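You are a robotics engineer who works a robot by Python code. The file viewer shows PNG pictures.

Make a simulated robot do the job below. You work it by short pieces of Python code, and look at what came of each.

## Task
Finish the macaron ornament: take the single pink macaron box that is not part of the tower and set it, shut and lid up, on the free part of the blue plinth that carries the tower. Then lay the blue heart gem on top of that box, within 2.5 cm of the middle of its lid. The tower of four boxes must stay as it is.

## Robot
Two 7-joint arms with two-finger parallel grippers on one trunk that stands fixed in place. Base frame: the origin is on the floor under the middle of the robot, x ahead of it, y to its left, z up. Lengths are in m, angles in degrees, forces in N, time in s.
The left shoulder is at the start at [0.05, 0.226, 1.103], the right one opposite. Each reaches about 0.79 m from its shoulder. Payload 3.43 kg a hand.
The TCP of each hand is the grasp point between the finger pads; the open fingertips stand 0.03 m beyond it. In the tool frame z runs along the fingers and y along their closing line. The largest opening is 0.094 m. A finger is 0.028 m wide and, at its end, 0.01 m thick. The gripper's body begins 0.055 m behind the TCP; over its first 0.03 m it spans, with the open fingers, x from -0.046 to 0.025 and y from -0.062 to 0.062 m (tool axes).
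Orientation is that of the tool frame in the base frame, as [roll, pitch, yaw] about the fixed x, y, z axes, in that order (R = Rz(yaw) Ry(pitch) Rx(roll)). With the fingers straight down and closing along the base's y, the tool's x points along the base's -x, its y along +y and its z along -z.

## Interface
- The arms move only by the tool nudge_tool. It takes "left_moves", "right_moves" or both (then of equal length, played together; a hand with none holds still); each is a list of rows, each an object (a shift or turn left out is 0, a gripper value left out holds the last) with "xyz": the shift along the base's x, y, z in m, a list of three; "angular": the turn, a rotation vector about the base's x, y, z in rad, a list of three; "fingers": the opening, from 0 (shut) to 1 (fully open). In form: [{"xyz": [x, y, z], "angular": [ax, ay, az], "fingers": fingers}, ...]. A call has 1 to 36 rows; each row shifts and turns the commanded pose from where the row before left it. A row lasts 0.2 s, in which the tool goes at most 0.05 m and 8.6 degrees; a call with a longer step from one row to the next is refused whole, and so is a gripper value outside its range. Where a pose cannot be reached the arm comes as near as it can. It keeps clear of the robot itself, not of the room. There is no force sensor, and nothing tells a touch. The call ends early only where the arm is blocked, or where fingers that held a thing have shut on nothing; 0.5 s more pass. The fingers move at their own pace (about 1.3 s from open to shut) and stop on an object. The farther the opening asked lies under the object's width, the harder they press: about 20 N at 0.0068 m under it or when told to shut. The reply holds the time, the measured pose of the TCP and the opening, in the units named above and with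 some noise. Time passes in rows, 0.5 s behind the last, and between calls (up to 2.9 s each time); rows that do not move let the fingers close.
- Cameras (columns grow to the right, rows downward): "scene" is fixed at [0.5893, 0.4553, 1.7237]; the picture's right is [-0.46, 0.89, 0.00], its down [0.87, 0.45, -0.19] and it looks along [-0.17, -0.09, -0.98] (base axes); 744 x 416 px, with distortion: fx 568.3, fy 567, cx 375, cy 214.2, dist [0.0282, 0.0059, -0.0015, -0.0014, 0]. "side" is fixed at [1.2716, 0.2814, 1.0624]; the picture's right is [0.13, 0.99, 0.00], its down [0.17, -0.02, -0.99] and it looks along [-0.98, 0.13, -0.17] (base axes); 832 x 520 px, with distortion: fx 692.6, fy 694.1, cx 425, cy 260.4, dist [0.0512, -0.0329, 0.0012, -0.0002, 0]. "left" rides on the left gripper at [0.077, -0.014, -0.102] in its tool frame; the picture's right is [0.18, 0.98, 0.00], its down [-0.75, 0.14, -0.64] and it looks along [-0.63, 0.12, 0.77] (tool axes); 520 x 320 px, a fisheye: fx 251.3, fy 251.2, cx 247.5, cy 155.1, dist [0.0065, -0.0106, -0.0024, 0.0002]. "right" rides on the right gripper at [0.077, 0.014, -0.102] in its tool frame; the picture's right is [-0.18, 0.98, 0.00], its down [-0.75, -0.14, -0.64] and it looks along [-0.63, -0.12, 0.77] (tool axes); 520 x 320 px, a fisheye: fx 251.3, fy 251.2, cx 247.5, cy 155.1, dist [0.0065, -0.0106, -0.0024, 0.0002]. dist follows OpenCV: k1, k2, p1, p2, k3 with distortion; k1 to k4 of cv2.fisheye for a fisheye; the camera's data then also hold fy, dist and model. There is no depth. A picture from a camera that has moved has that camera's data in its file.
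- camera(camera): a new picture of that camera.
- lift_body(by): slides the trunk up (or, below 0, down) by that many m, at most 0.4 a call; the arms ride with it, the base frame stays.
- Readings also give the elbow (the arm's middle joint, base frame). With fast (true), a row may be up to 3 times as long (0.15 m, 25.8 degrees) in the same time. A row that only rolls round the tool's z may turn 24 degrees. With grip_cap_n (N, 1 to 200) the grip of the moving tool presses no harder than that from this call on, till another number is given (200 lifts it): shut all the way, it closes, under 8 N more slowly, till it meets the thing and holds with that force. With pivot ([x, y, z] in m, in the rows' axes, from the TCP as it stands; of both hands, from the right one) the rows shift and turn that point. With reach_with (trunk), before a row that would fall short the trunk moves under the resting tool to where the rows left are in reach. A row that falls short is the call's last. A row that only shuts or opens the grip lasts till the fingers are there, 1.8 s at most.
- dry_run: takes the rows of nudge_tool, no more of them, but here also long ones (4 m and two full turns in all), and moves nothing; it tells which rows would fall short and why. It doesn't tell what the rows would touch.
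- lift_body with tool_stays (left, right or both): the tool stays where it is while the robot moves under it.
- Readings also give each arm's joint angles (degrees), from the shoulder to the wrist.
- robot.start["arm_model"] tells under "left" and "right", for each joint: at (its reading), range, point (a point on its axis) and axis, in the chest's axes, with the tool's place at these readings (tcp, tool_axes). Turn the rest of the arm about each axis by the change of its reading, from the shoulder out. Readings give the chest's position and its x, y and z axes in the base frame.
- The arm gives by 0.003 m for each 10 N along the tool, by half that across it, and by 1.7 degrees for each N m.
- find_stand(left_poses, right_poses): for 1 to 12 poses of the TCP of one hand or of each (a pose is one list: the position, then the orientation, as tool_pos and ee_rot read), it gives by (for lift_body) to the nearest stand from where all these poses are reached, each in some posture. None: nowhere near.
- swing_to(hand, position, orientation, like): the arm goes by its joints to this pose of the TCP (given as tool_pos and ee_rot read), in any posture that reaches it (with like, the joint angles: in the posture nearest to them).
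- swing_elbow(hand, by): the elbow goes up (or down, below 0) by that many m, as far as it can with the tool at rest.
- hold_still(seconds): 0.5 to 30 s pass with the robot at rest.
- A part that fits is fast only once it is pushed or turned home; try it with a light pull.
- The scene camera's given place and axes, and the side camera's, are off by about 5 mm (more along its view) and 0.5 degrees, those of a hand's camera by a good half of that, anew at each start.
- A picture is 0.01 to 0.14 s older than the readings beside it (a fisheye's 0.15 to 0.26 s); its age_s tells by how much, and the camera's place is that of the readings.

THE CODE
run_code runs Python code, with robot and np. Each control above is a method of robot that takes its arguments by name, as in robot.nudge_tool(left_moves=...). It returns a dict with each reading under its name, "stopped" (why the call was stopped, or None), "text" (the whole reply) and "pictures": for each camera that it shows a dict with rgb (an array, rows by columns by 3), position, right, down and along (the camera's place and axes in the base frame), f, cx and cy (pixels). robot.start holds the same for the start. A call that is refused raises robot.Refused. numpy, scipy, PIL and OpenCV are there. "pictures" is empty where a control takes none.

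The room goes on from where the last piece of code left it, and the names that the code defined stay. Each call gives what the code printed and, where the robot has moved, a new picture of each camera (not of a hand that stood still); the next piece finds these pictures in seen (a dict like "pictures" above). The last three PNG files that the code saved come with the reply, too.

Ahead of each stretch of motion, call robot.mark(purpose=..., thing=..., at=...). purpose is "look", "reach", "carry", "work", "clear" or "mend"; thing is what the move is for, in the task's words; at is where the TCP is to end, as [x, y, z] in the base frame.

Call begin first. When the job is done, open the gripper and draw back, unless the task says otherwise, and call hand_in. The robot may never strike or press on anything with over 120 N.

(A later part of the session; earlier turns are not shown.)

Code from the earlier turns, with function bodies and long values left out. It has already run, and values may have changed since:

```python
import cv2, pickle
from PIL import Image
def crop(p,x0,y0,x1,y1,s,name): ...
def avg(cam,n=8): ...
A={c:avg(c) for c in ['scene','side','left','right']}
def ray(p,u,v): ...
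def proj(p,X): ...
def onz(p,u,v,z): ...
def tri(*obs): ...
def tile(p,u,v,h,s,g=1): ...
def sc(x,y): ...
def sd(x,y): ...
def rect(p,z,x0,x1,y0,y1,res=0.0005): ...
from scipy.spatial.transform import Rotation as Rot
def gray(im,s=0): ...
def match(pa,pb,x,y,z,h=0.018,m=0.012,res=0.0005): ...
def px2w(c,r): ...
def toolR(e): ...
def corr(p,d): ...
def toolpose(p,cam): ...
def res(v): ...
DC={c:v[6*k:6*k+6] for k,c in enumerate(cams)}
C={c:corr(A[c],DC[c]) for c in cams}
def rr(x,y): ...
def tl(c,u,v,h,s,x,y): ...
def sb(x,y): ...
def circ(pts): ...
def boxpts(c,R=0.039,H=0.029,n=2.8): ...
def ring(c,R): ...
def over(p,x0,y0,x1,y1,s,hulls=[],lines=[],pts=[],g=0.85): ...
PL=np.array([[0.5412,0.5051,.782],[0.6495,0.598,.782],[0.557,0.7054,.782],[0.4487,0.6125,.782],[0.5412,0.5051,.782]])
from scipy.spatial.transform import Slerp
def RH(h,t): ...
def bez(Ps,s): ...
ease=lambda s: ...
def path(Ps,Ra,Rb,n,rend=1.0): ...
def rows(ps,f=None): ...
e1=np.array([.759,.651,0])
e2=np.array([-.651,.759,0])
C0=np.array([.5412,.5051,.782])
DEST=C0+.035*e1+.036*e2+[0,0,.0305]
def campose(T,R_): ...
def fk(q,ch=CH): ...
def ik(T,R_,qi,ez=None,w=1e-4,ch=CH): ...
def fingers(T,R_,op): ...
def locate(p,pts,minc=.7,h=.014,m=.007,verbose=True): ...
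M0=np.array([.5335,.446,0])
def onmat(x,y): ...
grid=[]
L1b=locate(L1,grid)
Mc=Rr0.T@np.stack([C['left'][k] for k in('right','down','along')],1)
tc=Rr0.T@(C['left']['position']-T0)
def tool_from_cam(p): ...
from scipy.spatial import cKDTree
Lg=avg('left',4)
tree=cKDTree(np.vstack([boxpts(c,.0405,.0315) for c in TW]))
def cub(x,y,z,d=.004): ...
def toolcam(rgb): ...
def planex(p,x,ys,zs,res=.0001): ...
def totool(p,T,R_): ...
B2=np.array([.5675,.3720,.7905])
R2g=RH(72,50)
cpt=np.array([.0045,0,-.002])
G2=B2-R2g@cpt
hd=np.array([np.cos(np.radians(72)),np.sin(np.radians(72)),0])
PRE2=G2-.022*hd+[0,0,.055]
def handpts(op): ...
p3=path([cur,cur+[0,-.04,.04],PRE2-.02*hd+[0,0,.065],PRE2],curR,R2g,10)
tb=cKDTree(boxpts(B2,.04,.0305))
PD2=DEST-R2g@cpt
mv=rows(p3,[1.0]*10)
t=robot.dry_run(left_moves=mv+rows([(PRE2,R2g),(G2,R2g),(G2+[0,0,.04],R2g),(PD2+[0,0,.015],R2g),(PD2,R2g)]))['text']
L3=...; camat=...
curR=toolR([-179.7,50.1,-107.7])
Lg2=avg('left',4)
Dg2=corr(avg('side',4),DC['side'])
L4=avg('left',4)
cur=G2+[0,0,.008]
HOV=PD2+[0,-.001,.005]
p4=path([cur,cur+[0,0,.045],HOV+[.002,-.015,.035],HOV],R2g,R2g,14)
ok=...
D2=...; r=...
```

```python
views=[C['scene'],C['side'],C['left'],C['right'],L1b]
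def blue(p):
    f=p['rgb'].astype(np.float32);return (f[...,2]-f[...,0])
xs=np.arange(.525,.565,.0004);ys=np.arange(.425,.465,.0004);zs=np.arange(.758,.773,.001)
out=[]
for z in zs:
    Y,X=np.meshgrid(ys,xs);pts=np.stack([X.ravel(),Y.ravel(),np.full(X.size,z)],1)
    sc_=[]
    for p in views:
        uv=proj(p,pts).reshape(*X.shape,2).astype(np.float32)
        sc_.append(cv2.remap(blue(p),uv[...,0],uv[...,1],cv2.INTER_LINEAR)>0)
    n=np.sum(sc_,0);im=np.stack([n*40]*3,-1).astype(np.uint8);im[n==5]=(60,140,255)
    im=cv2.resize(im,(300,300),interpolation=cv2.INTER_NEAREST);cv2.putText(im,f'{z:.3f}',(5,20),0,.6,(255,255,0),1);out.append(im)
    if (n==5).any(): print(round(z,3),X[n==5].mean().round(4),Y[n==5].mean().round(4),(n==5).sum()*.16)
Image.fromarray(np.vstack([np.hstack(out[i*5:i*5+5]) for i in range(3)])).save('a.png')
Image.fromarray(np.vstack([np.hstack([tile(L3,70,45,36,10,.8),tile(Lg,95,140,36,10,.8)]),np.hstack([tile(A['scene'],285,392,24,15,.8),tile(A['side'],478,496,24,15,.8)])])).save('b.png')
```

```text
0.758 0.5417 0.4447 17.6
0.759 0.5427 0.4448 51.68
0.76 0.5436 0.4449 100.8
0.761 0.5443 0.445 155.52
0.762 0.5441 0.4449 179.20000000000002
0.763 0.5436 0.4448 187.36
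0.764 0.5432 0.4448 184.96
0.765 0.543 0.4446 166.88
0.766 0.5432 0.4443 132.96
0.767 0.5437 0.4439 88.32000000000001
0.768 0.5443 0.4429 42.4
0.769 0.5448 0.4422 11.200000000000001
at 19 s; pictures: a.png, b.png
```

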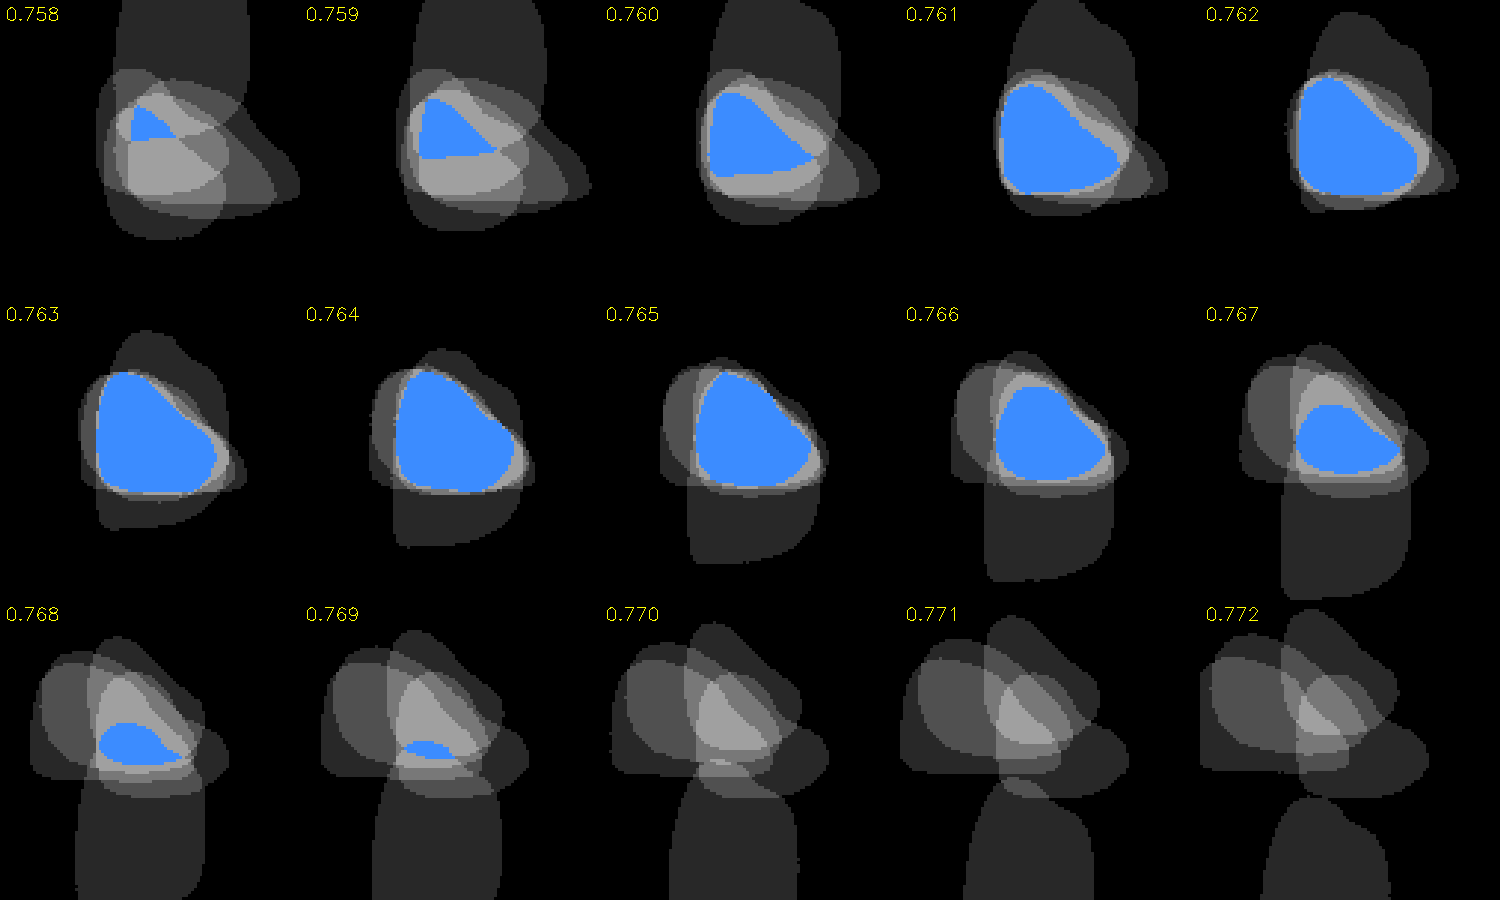

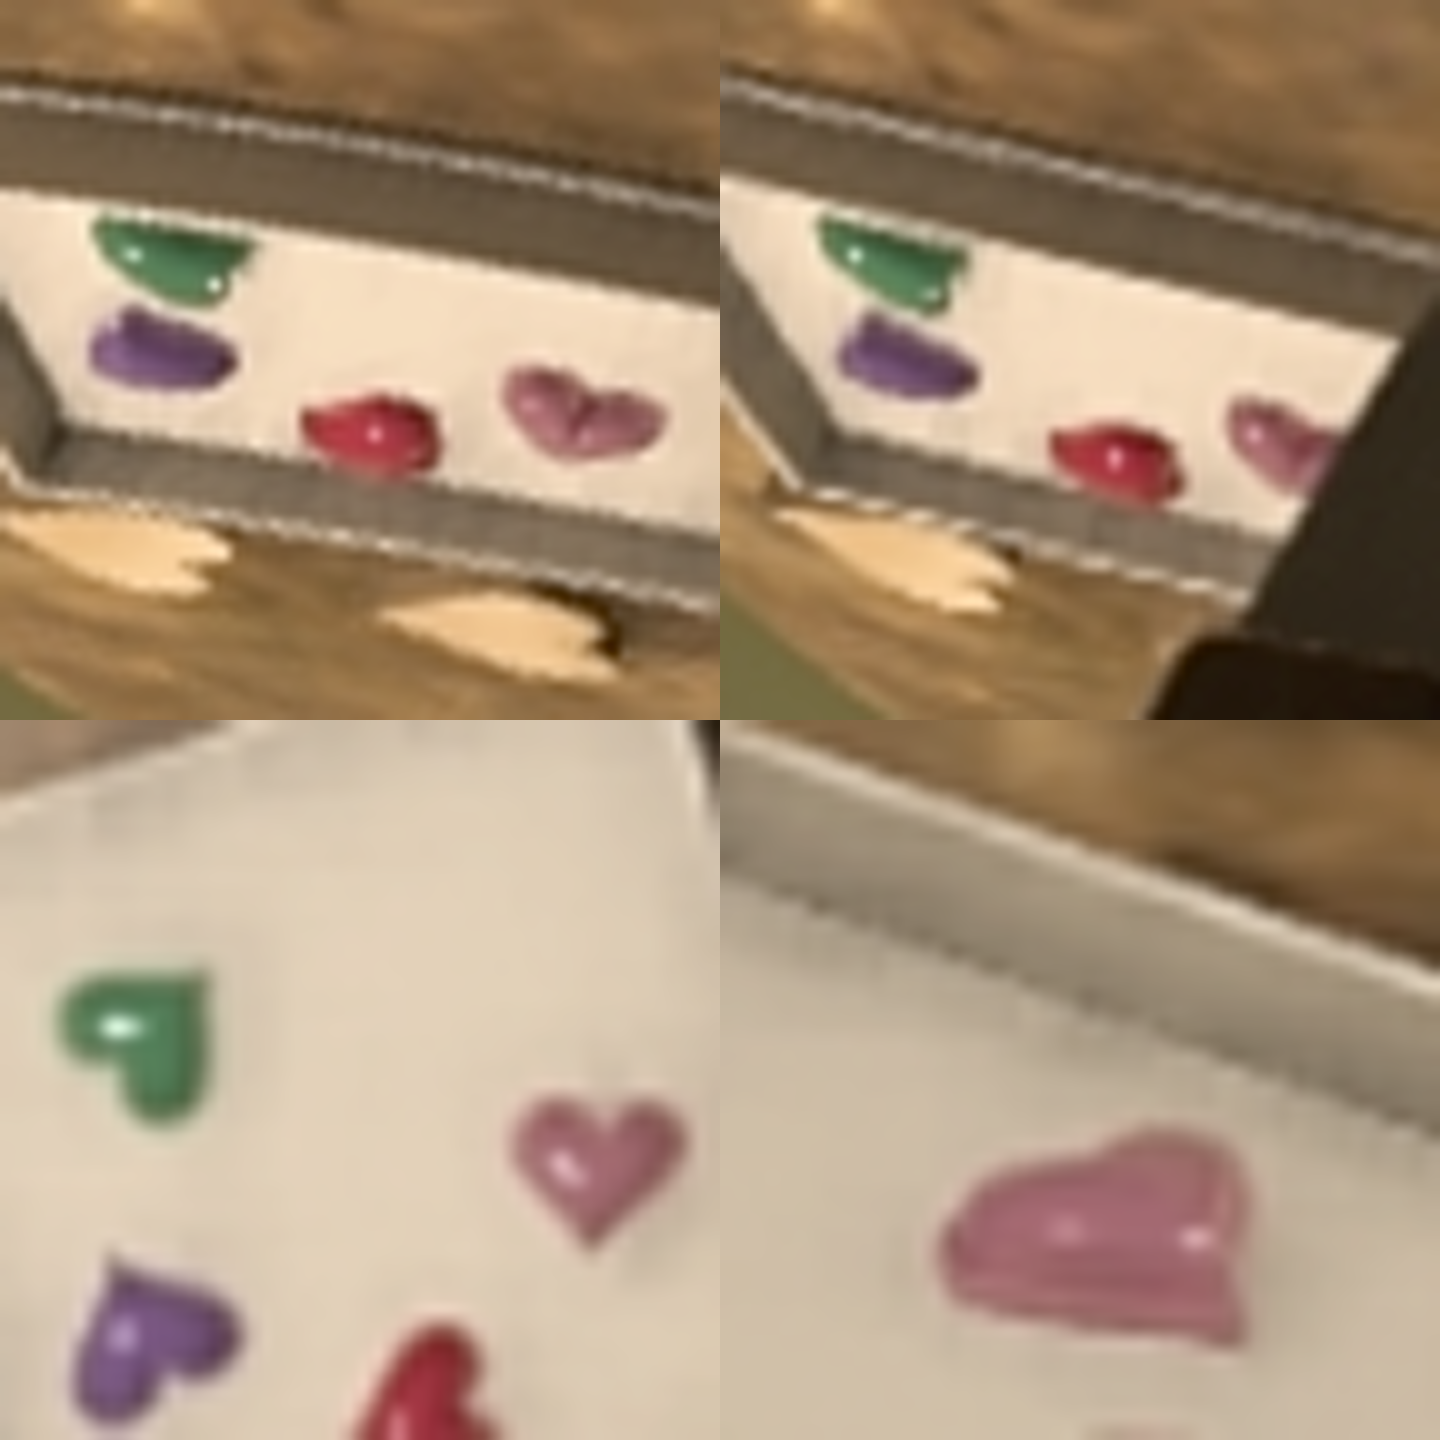

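```python
SET=HOV+[0,0,-.0058]
robot.mark(purpose='carry',thing='single pink macaron box',at=[float(x) for x in SET])
r=robot.nudge_tool(left_moves=[{'xyz':[0,0,-d]} for d in(.0025,.0022,.0011)]);print(r['left_tool_pos'],r['left_opening'],r['stopped'])
L6=avg('left',4)
robot.mark(purpose='clear',thing='single pink macaron box',at=[float(x) for x in SET])
r=robot.nudge_tool(left_moves=[{'fingers':1.0}]);print(r['text'])
L7=avg('left',4);b=SET+R2g@cpt;b[2]=.8125
D2=corr(avg('side',4),DC['side']);S2=corr(avg('scene',4),DC['scene'])
Image.fromarray(np.vstack([over(D2,490,290,730,450,5,[boxpts(b,H=.0305)],[ring(b,.04),PL]),over(S2,340,270,580,416,5,[boxpts(b,H=.0305)],[PL])])).save('a.png')
Image.fromarray(np.hstack([tile(L6,250,100,100,4,.5),tile(L7,250,100,100,4,.5)])).save('c.png')
Rm=RH(88,15);corner=np.array([.5432,.437,.7607]);GM=corner-Rm@np.array([.0132,0,.03]);PM=GM+[0,0,.022]
def path2(Ps,Ra,Rb,n,r0,r1):
    sl=Slerp([0,1],Rot.from_matrix([Ra,Rb]))
    return [(p,sl(ease((k/n-r0)/(r1-r0))).as_matrix()) for k,(p,_) in enumerate(path(Ps,Ra,Rb,n))]
p5=path2([SET,SET-.045*hd+[0,0,.03],PM+[0,.01,.035],PM],R2g,Rm,13,.2,1)
f5=[1.0]*8+[.38]*5
tb=cKDTree(boxpts(b,.04,.0305))
for k,(T,R_) in enumerate(p5):
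    op=max(.036,.094-max(0,k-7)*.0145);H=handpts(op)@R_.T+T
    d=H-C0;onp=(d@e1>-.003)&(d@e2>-.003)
    print(T.round(3),round(op,3),round(tb.query(H)[0].min(),4),round(tree.query(H)[0].min(),4),H[onp,2].min().round(4) if onp.any() else None,H[:,2].min().round(4))
Rq=RH(84,15);PQ=np.array([b[0],b[1]-.003,.876])
print(robot.dry_run(left_moves=rows(p5,f5)+rows([(PM,Rm),(GM,Rm),(GM+[0,0,.1],Rm),(PQ+[0,0,.015],Rq),(PQ,Rq)]))['text'])
```

```text
[0.5449, 0.5586, 0.8175] 0.081 None
t: 20.6
left_tool_pos: [0.5455, 0.5574, 0.8133]
left_ee_rot: [180.0, 50.1, -108.1]
left_opening: 0.0943
left_joint angles: [66.8, 55.3, -85.1, 68.0, 30.7, -75.0, 101.2]
left_elbow: [0.2258, 0.4625, 1.0307]
right_tool_pos: [0.4074, 0.0559, 1.0273]
right_ee_rot: [180.0, -0.1, 180.0]
right_opening: 0.0941
right_joint angles: [97.8, 3.6, -78.0, 84.9, -83.1, 103.1, -97.0]
right_elbow: [0.3523, -0.2226, 1.1483]
left joints allow a turn about the tool's z of: [290.0, -80.0]
trunk travel left (down, up): [-0.13, 0.137]
chest position: [-0.0002, -0.001, 1.1023]
chest axes: [[1.0, 0.0, 0.0001], [0.0, 1.0, 0.0], [-0.0001, 0.0, 1.0]]
[0.546 0.558 0.814] 0.094 0.0051 0.0314 0.7845 0.7845
[0.545 0.557 0.815] 0.094 0.0051 0.0326 0.7855 0.7855
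[0.544 0.552 0.818] 0.094 0.0049 0.0361 0.7885 0.7885
[0.542 0.545 0.822] 0.094 0.0051 0.0422 0.7929 0.7929
[0.54  0.534 0.828] 0.094 0.0046 0.0505 0.7976 0.7976
[0.539 0.521 0.833] 0.094 0.0032 0.0587 0.8075 0.8016
[0.539 0.506 0.837] 0.094 0.0049 0.0711 0.9083 0.8045
[0.539 0.49  0.839] 0.094 0.0126 0.0867 None 0.8057
[0.54  0.475 0.838] 0.08 0.0206 0.1022 None 0.8048
[0.542 0.461 0.835] 0.065 0.0317 0.1168 None 0.8015
[0.543 0.451 0.829] 0.05 0.042 0.1203 None 0.7957
[0.543 0.445 0.822] 0.036 0.049 0.1211 None 0.7892
[0.543 0.443 0.817] 0.036 0.0536 0.1205 None 0.7844
[0.543 0.442 0.815] 0.036 0.0551 0.1201 None 0.7827
max step 0.016 5.75
max step 0.1093 4.0
every row is in reach
at 21 s; pictures: scene, left, side, a.png, c.png
```

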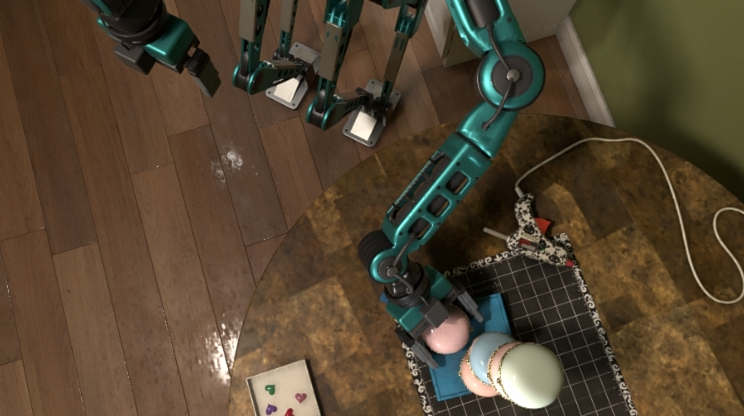

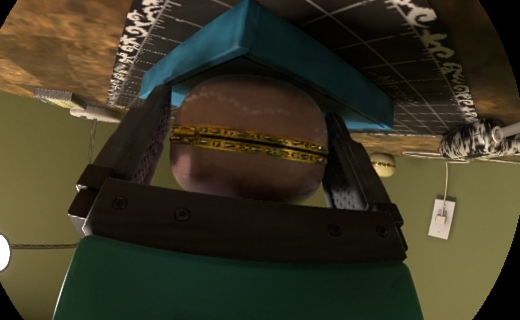

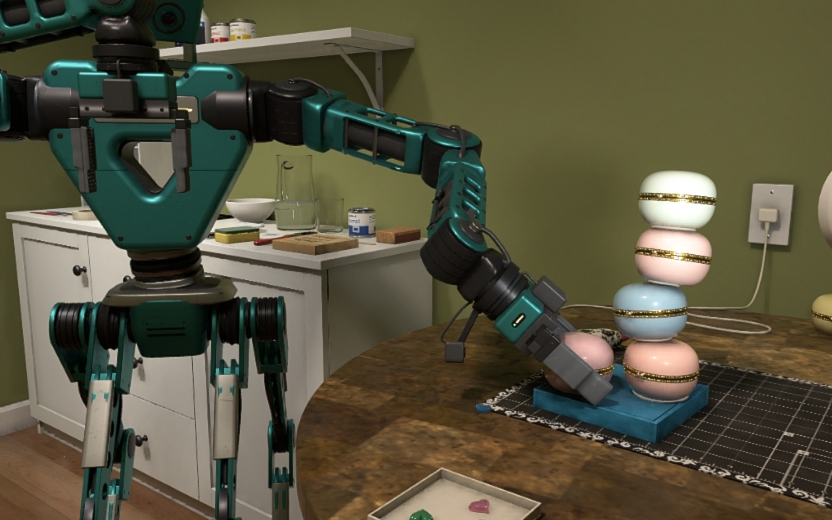

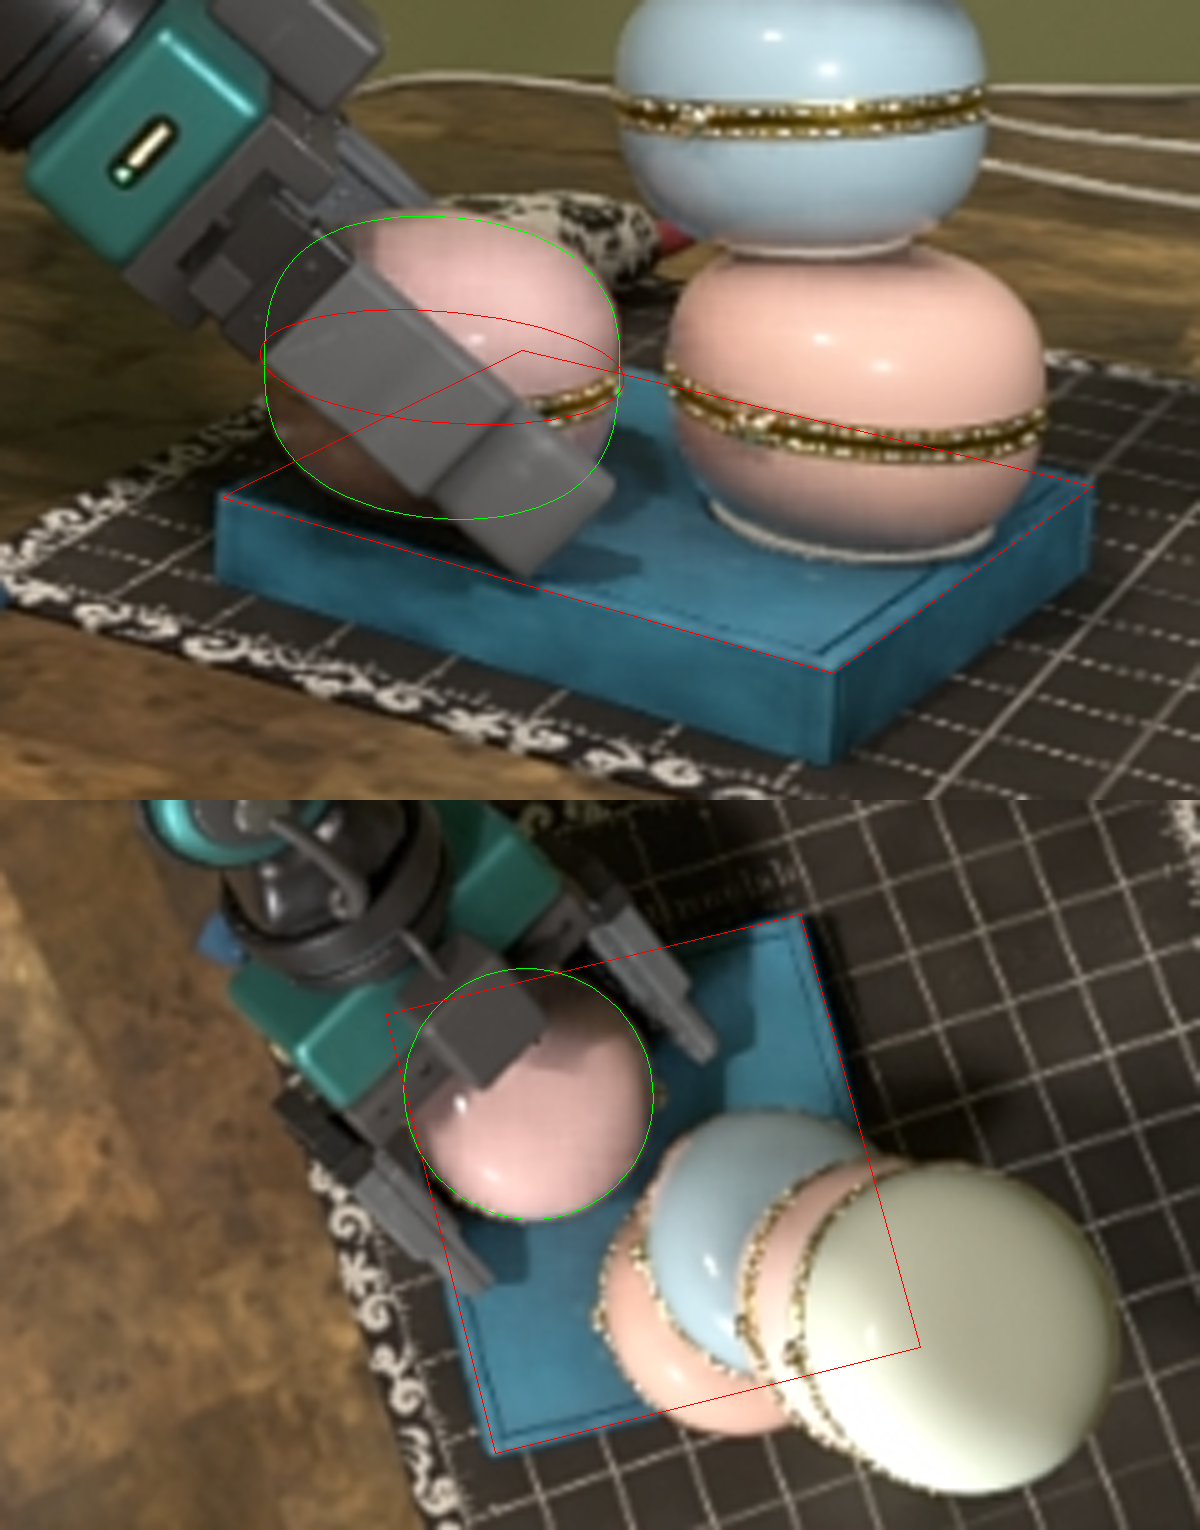

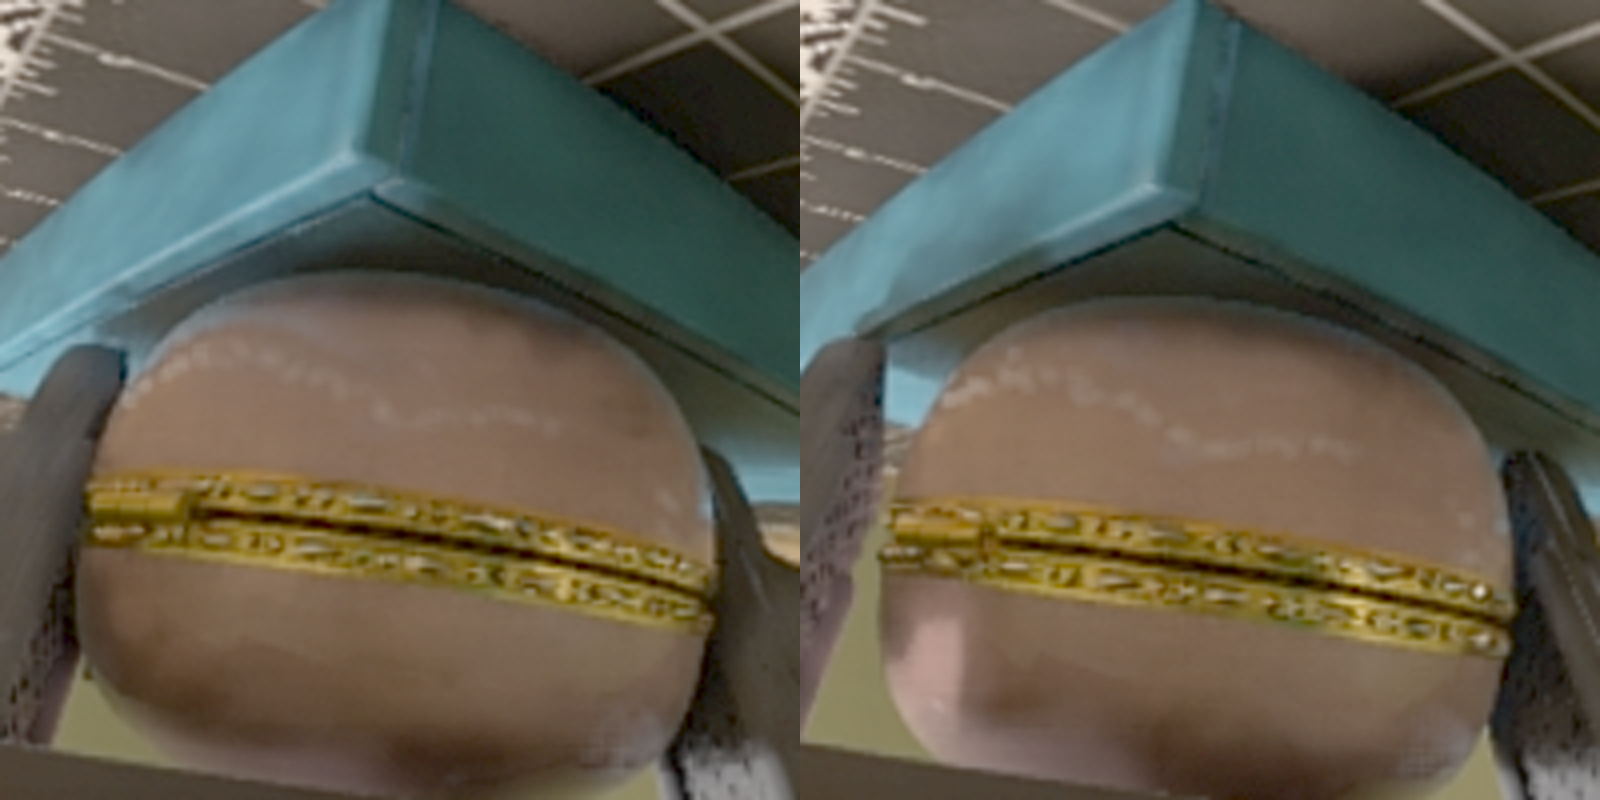

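```python
b[2]=.815;tb=cKDTree(boxpts(b,.04,.0305))
p5=path2([SET,SET-.07*hd+[0,0,.05],PM+[-.004,.005,.04],PM],R2g,Rm,13,.22,1)
ds=[]
for k,(T,R_) in enumerate(p5):
    op=max(.036,.094-max(0,k-7)*.0145);ds.append(tb.query(handpts(op)@R_.T+T)[0].min())
print(np.round(ds,4))
if min(ds)>.004:
    robot.mark(purpose='reach',thing='blue heart gem',at=[float(x) for x in GM])
    r=robot.nudge_tool(left_moves=rows(p5,f5));print(r['text'],PM)
    L8=camat(PM,Rm,avg('left',10)['rgb']);D2=corr(avg('side',6),DC['side']);S2=corr(avg('scene',6),DC['scene'])
    g3=[(x,y,.76) for x in np.arange(.46,.64,.012) for y in np.arange(.39,.52,.012) if onmat(x,y)<-.016 and np.hypot(x-.56,y-.365)>.066 and np.hypot(x-.544,y-.445)>.022]
    for s in np.arange(.012,.12,.012):
        g3.append((*(M0+e1*s+e2*.01)[:2],.7619));g3.append((*(M0+e2*s+e1*.01)[:2],.7619))
    L8b=locate(L8,g3,h=.011,m=.005)
    T,R_=tool_from_cam(L8b);print(T.round(4),Rot.from_matrix(R_).as_euler('xyz',degrees=True).round(2))
    Image.fromarray(over(L8b,170,10,340,140,8,[],fingers(GM,Rm,.036),[[.551,.438,.761],[.535,.442,.761],[.546,.454,.761]],g=.6)).save('a.png')
    Image.fromarray((255*(rect(L8b,.762,.52,.57,.42,.47,.00005)/255.)**.6).astype(np.uint8)).save('b.png')
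    Image.fromarray(over(D2,440,300,640,440,7,[boxpts(b,H=.0305)],fingers(PM,Rm,.038)+[ring(b,.04)])).save('c.png')
```

```text
[0.0051 0.0051 0.005  0.0055 0.0058 0.0057 0.0099 0.019  0.0272 0.0373
 0.0454 0.0506 0.0544 0.0557]
max step 0.0174 5.87
t: 23.6
left_tool_pos: [0.5429, 0.4411, 0.8151]
left_ee_rot: [179.9, 15.0, -92.2]
left_opening: 0.0357
left_joint angles: [68.0, 48.6, -71.4, 63.7, 61.7, -88.2, 101.9]
left_elbow: [0.2539, 0.4406, 1.0282]
right_tool_pos: [0.4074, 0.056, 1.0274]
right_ee_rot: [180.0, -0.1, 180.0]
right_opening: 0.0941
right_joint angles: [97.9, 3.6, -77.9, 84.8, -83.0, 103.2, -97.1]
right_elbow: [0.3523, -0.2226, 1.1483]
left joints allow a turn about the tool's z of: [270.0, -70.0]
trunk travel left (down, up): [-0.13, 0.137]
chest position: [0.0004, 0.001, 1.1009]
chest axes: [[1.0, 0.0, 0.0], [0.0, 1.0, 0.0], [0.0, 0.0, 1.0]] [0.543374   0.44198261 0.81509419]
64 pts; shift mm [-1.1 -1.6 -0.9] rot [-0.43 -0.14 -0.03] rms px 0.35
[0.5425 0.441  0.815 ] [-179.97   15.44  -92.07]
at 24 s; pictures: scene, left, side, a.png, b.png, c.png
```

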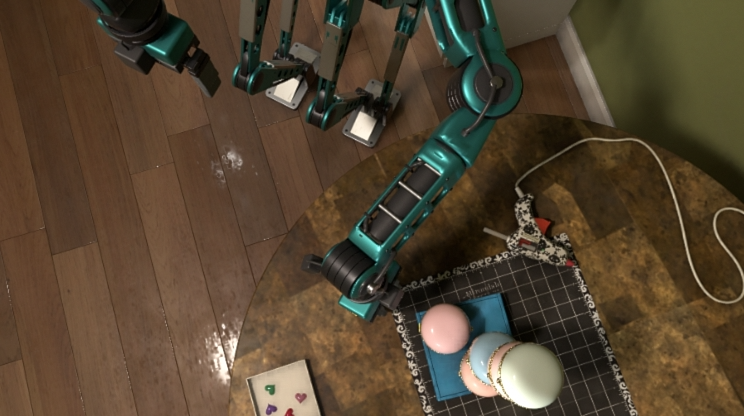

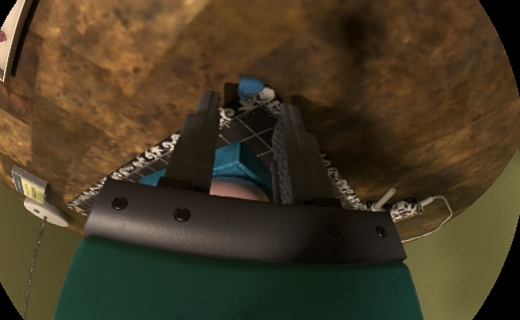

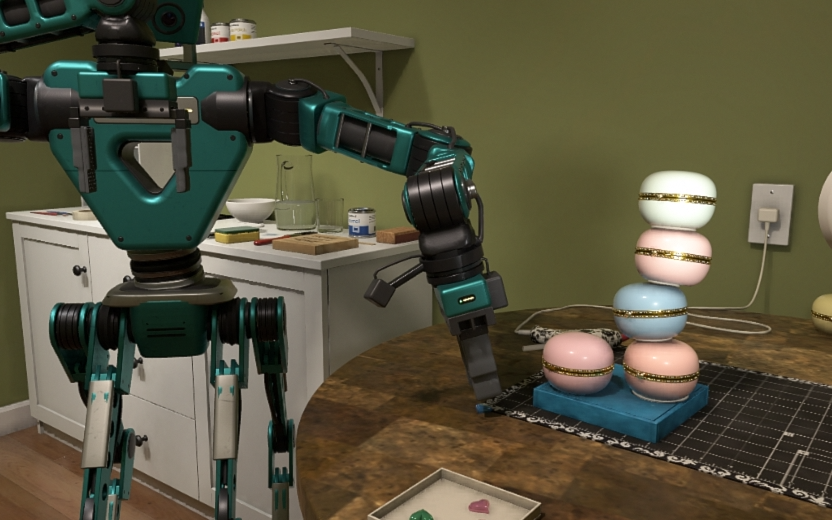

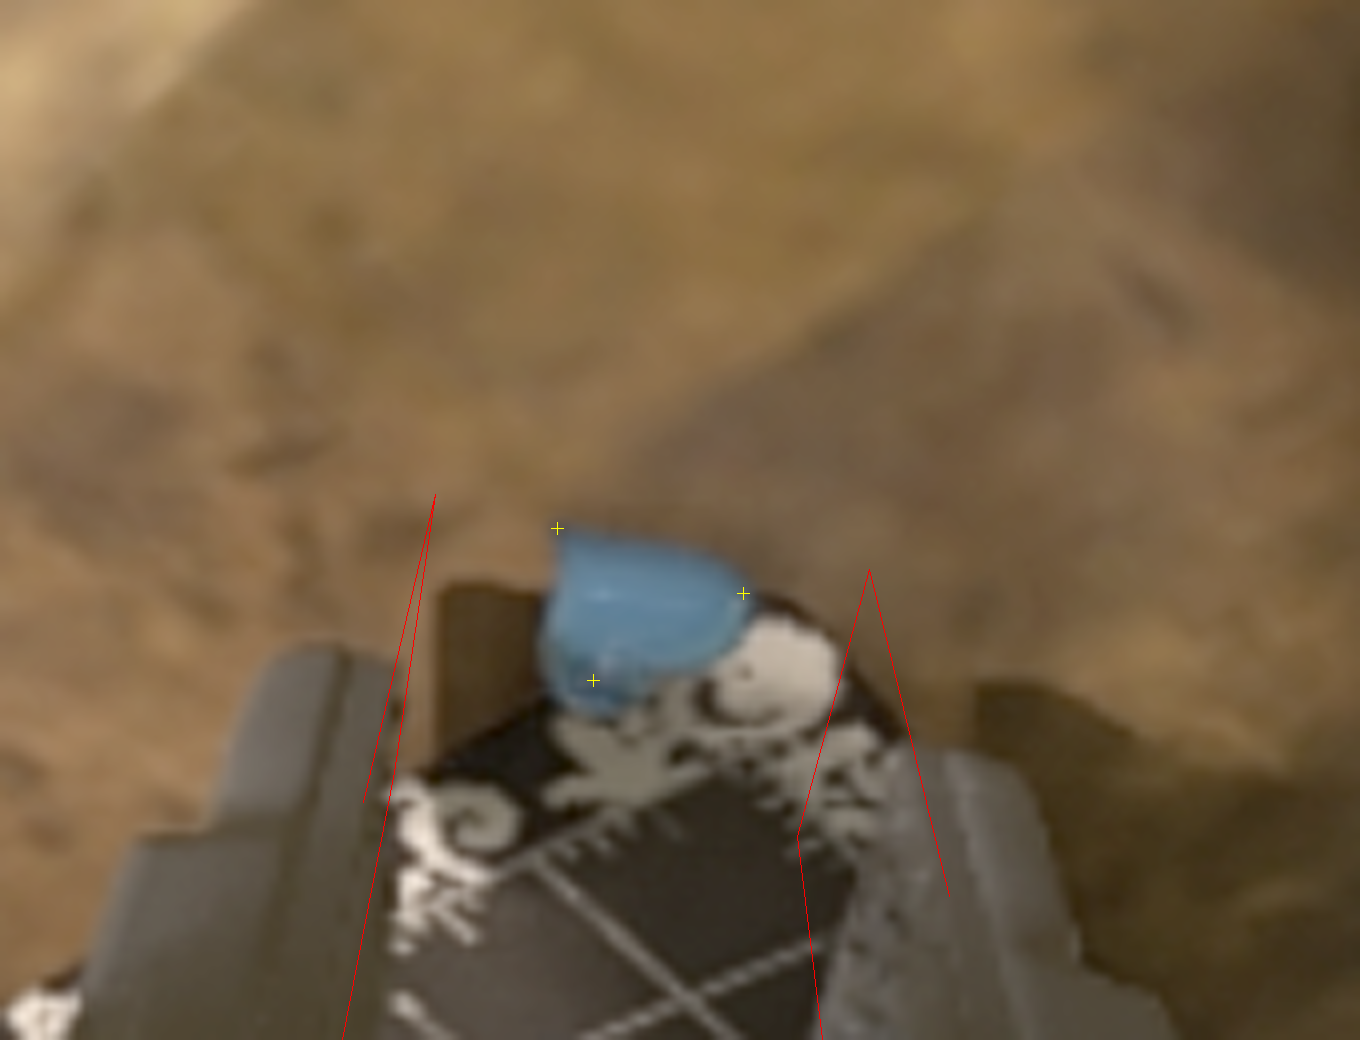

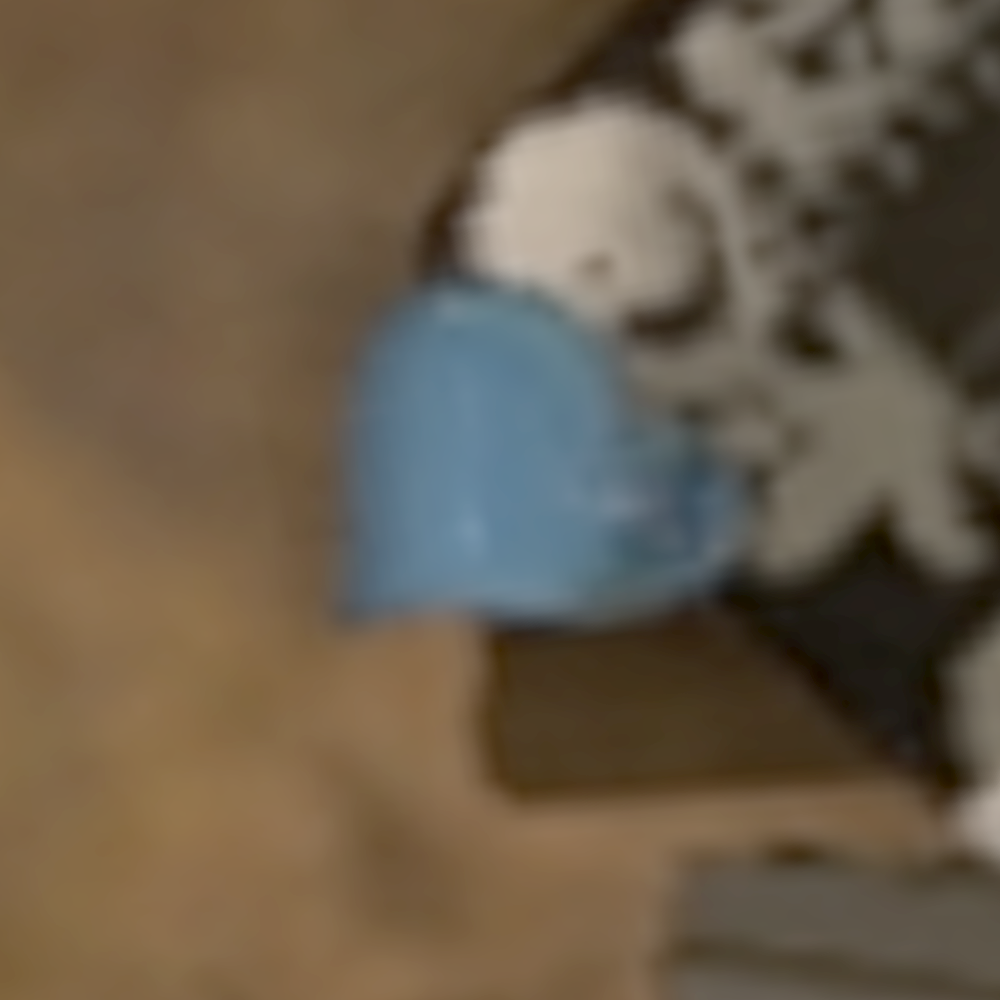

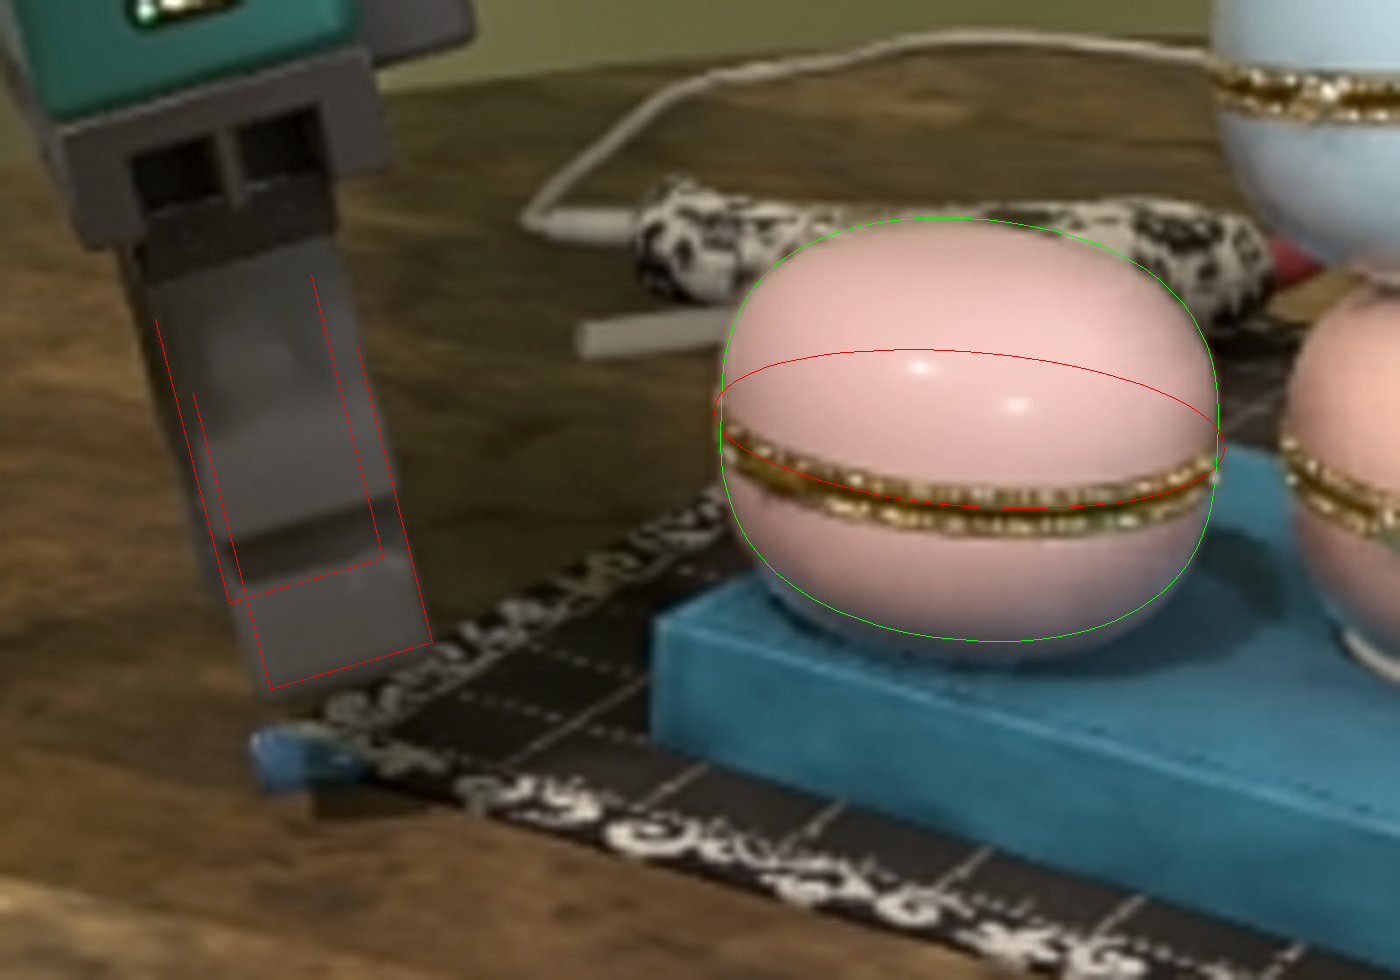

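```python
GM2=PM+[0,.0004,-.0213]
robot.mark(purpose='reach',thing='blue heart gem',at=[float(x) for x in GM2])
r=robot.nudge_tool(left_moves=rows(path([PM,GM2],Rm,Rm,4))+[{'xyz':[0,0,0]},{'fingers':0.0}],grip_cap_n=7);print(r['text'],GM2)
L9=camat(GM2,Rm,avg('left',10)['rgb']);D2=corr(avg('side',6),DC['side'])
L9b=locate(L9,g3,h=.011,m=.005)
T,R_=tool_from_cam(L9b);print(T.round(4),Rot.from_matrix(R_).as_euler('xyz',degrees=True).round(2))
Image.fromarray(over(L9b,190,50,310,160,10,[],fingers(T,R_,r['left_opening']),g=.6)).save('a.png')
Image.fromarray(over(D2,450,360,530,430,12,g=.6)).save('c.png')
```

```text
max step 0.0075 0.0
t: 26.4
left_tool_pos: [0.5431, 0.4425, 0.7946]
left_ee_rot: [179.9, 15.1, -92.2]
left_opening: 0.0174
left_joint angles: [66.0, 47.6, -71.4, 61.7, 60.9, -85.7, 101.6]
left_elbow: [0.2529, 0.4351, 1.0157]
right_tool_pos: [0.4074, 0.056, 1.0274]
right_ee_rot: [180.0, -0.1, 180.0]
right_opening: 0.0941
right_joint angles: [97.9, 3.6, -77.9, 84.8, -83.0, 103.2, -97.1]
right_elbow: [0.3523, -0.2226, 1.1483]
left joints allow a turn about the tool's z of: [270.0, -70.0]
trunk travel left (down, up): [-0.13, 0.137]
chest position: [0.0004, 0.001, 1.1009]
chest axes: [[1.0, 0.0, 0.0], [0.0, 1.0, 0.0], [0.0, 0.0, 1.0]] [0.543374   0.44238261 0.79379419]
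60 pts; shift mm [-0.7 -0.9  0.5] rot [ 0.03 -0.15  0.03] rms px 0.49
[0.543  0.4415 0.7943] [-179.93   14.99  -92.12]
at 26 s; pictures: scene, left, side, a.png, c.png
```

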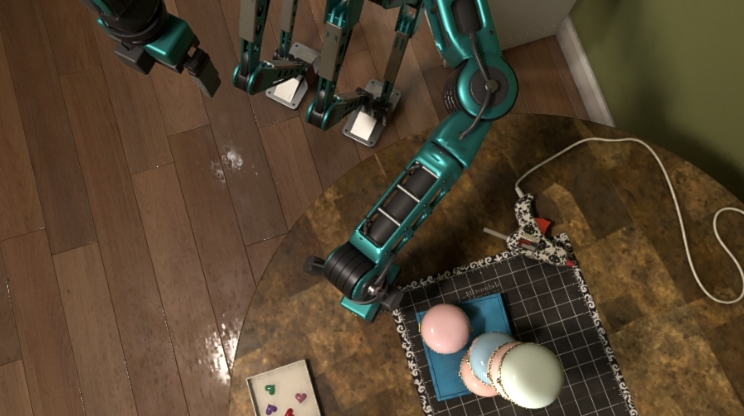

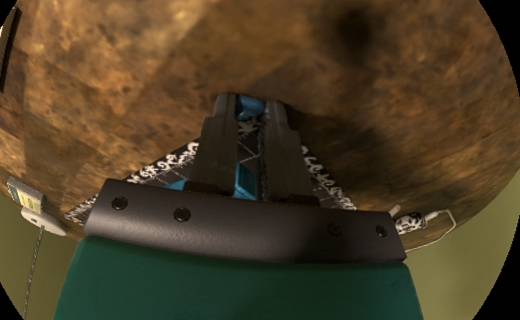

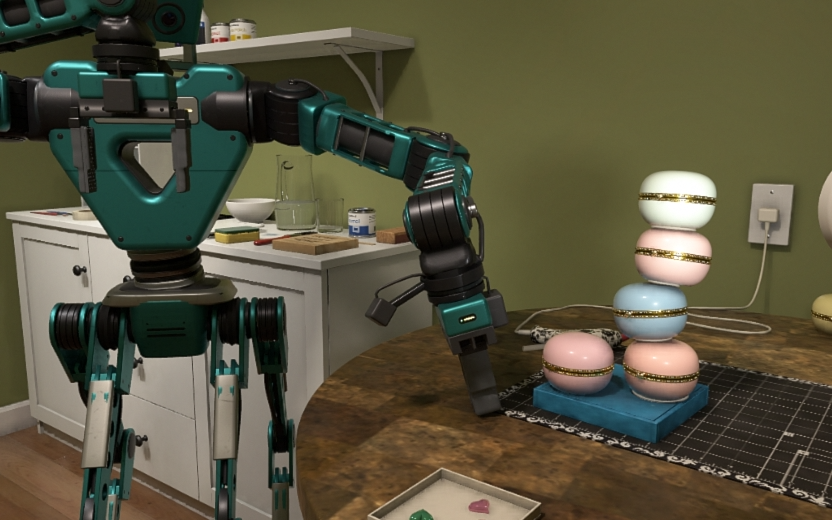

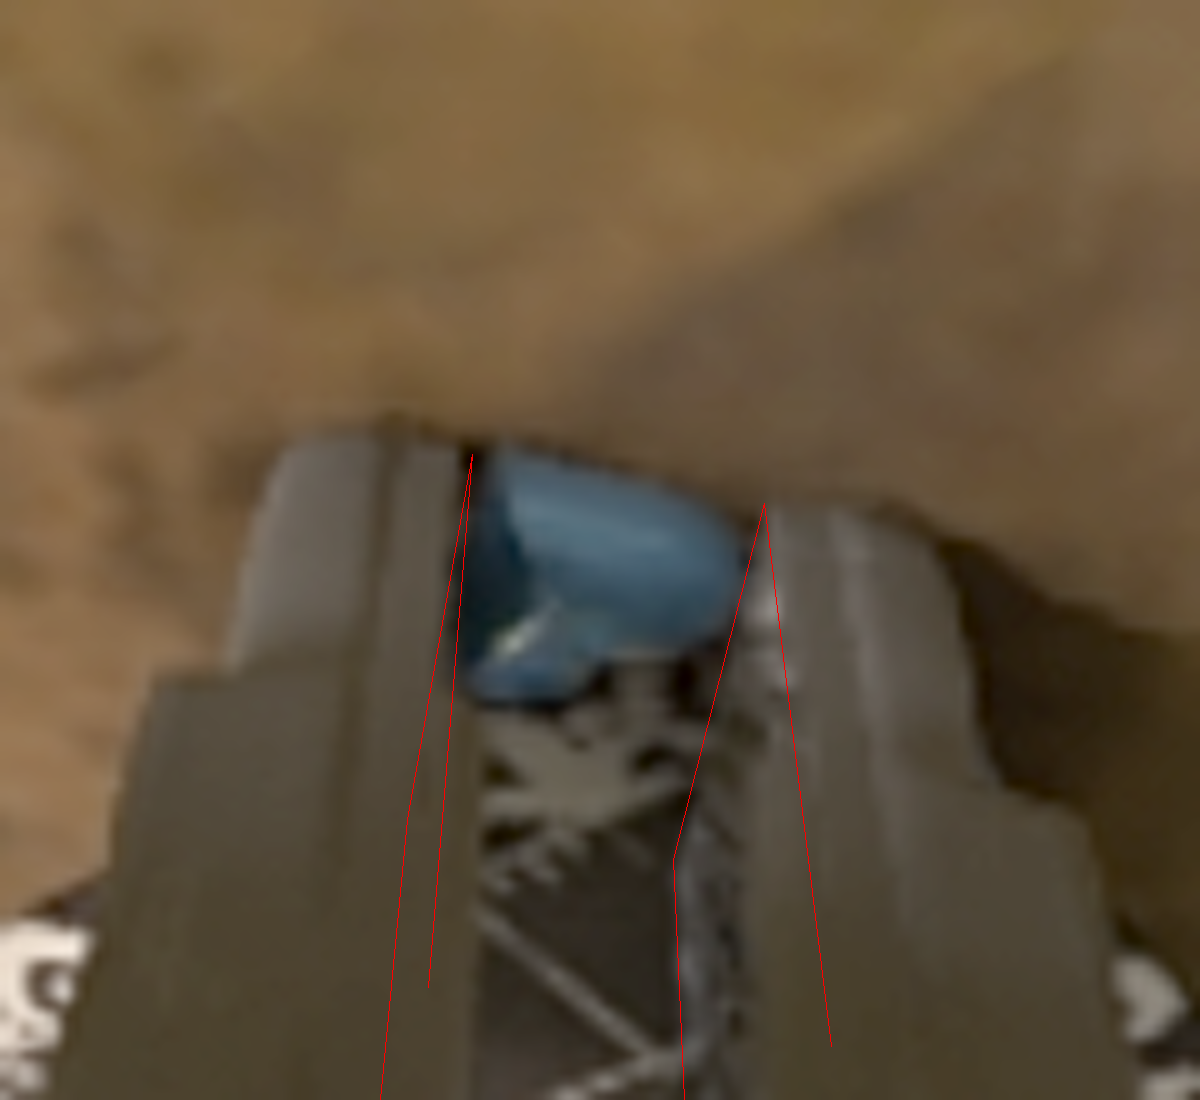

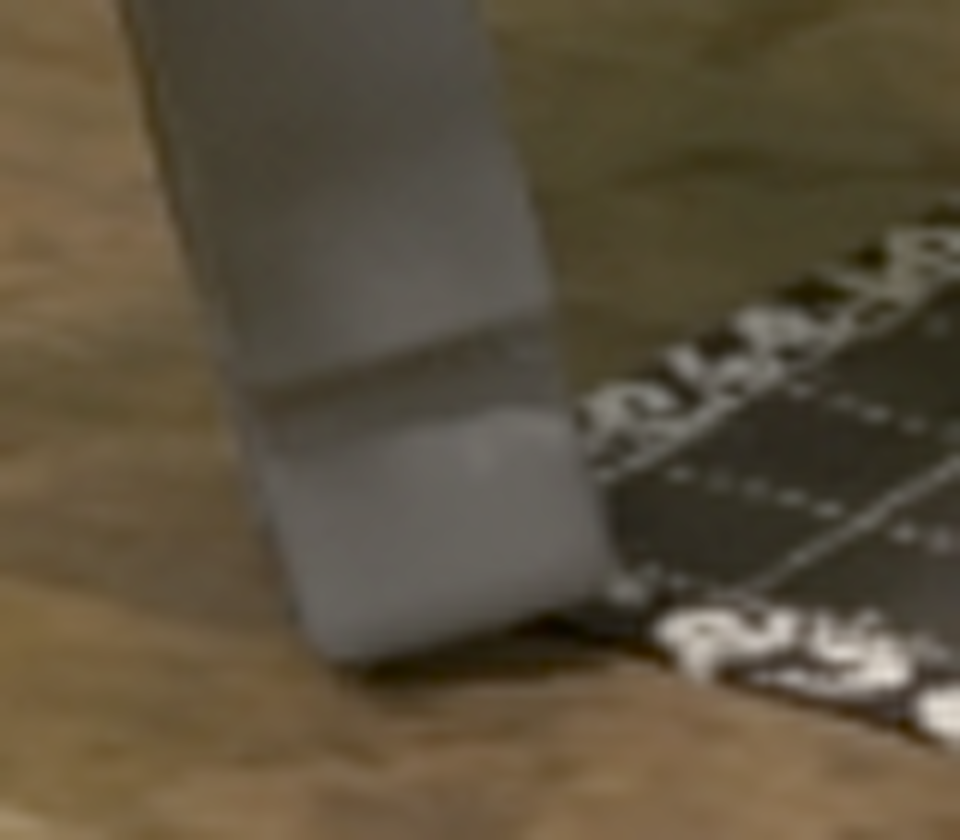

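```python
Bf=tri((S2,445.5,328.6),(D2,578.1,362.0));print(Bf)
Bf=np.r_[Bf[0][:2],.8142]
gem_rel=np.array([.5442,.4445,.760])-GM2
PQ=np.array([Bf[0],Bf[1],.8447])-gem_rel
robot.mark(purpose='carry',thing='blue heart gem',at=[float(x) for x in PQ])
r=robot.nudge_tool(left_moves=[{'xyz':[0,0,d]} for d in(.002,.005,.005)]);print(r['text'],PQ)
UP=GM2+[0,0,.012]
L10=camat(UP,Rm,avg('left',10)['rgb']);D2=corr(avg('side',6),DC['side']);S2=corr(avg('scene',6),DC['scene'])
Image.fromarray(np.hstack([over(L9,205,60,295,150,8,g=.6),over(L10,205,60,295,150,8,g=.6)])).save('a.png')
Image.fromarray(np.hstack([over(D2,450,360,530,430,10,g=.6),over(S2,410,294,480,364,10,[boxpts(Bf,H=.0305)],[],[Bf+[0,0,.0305]])])).save('c.png')
```

```text
(array([0.5447, 0.555 , 0.813 ]), [0.0002, 0.0002])
t: 27.5
left_tool_pos: [0.5409, 0.4421, 0.8059]
left_ee_rot: [179.9, 15.1, -92.2]
left_opening: 0.0174
left_joint angles: [66.9, 48.5, -70.9, 63.4, 61.1, -87.4, 101.8]
left_elbow: [0.2523, 0.4398, 1.0227]
right_tool_pos: [0.4074, 0.056, 1.0274]
right_ee_rot: [180.0, -0.1, 180.0]
right_opening: 0.0941
right_joint angles: [97.9, 3.6, -77.9, 84.8, -83.0, 103.2, -97.1]
right_elbow: [0.3523, -0.2226, 1.1483]
left joints allow a turn about the tool's z of: [270.0, -70.0]
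trunk travel left (down, up): [-0.13, 0.137]
chest position: [0.0004, 0.001, 1.1009]
chest axes: [[1.0, 0.0, 0.0], [0.0, 1.0, 0.0], [0.0, 0.0, 1.0]] [0.543874   0.55288261 0.87849419]
at 27 s; pictures: scene, left, side, a.png, c.png
```

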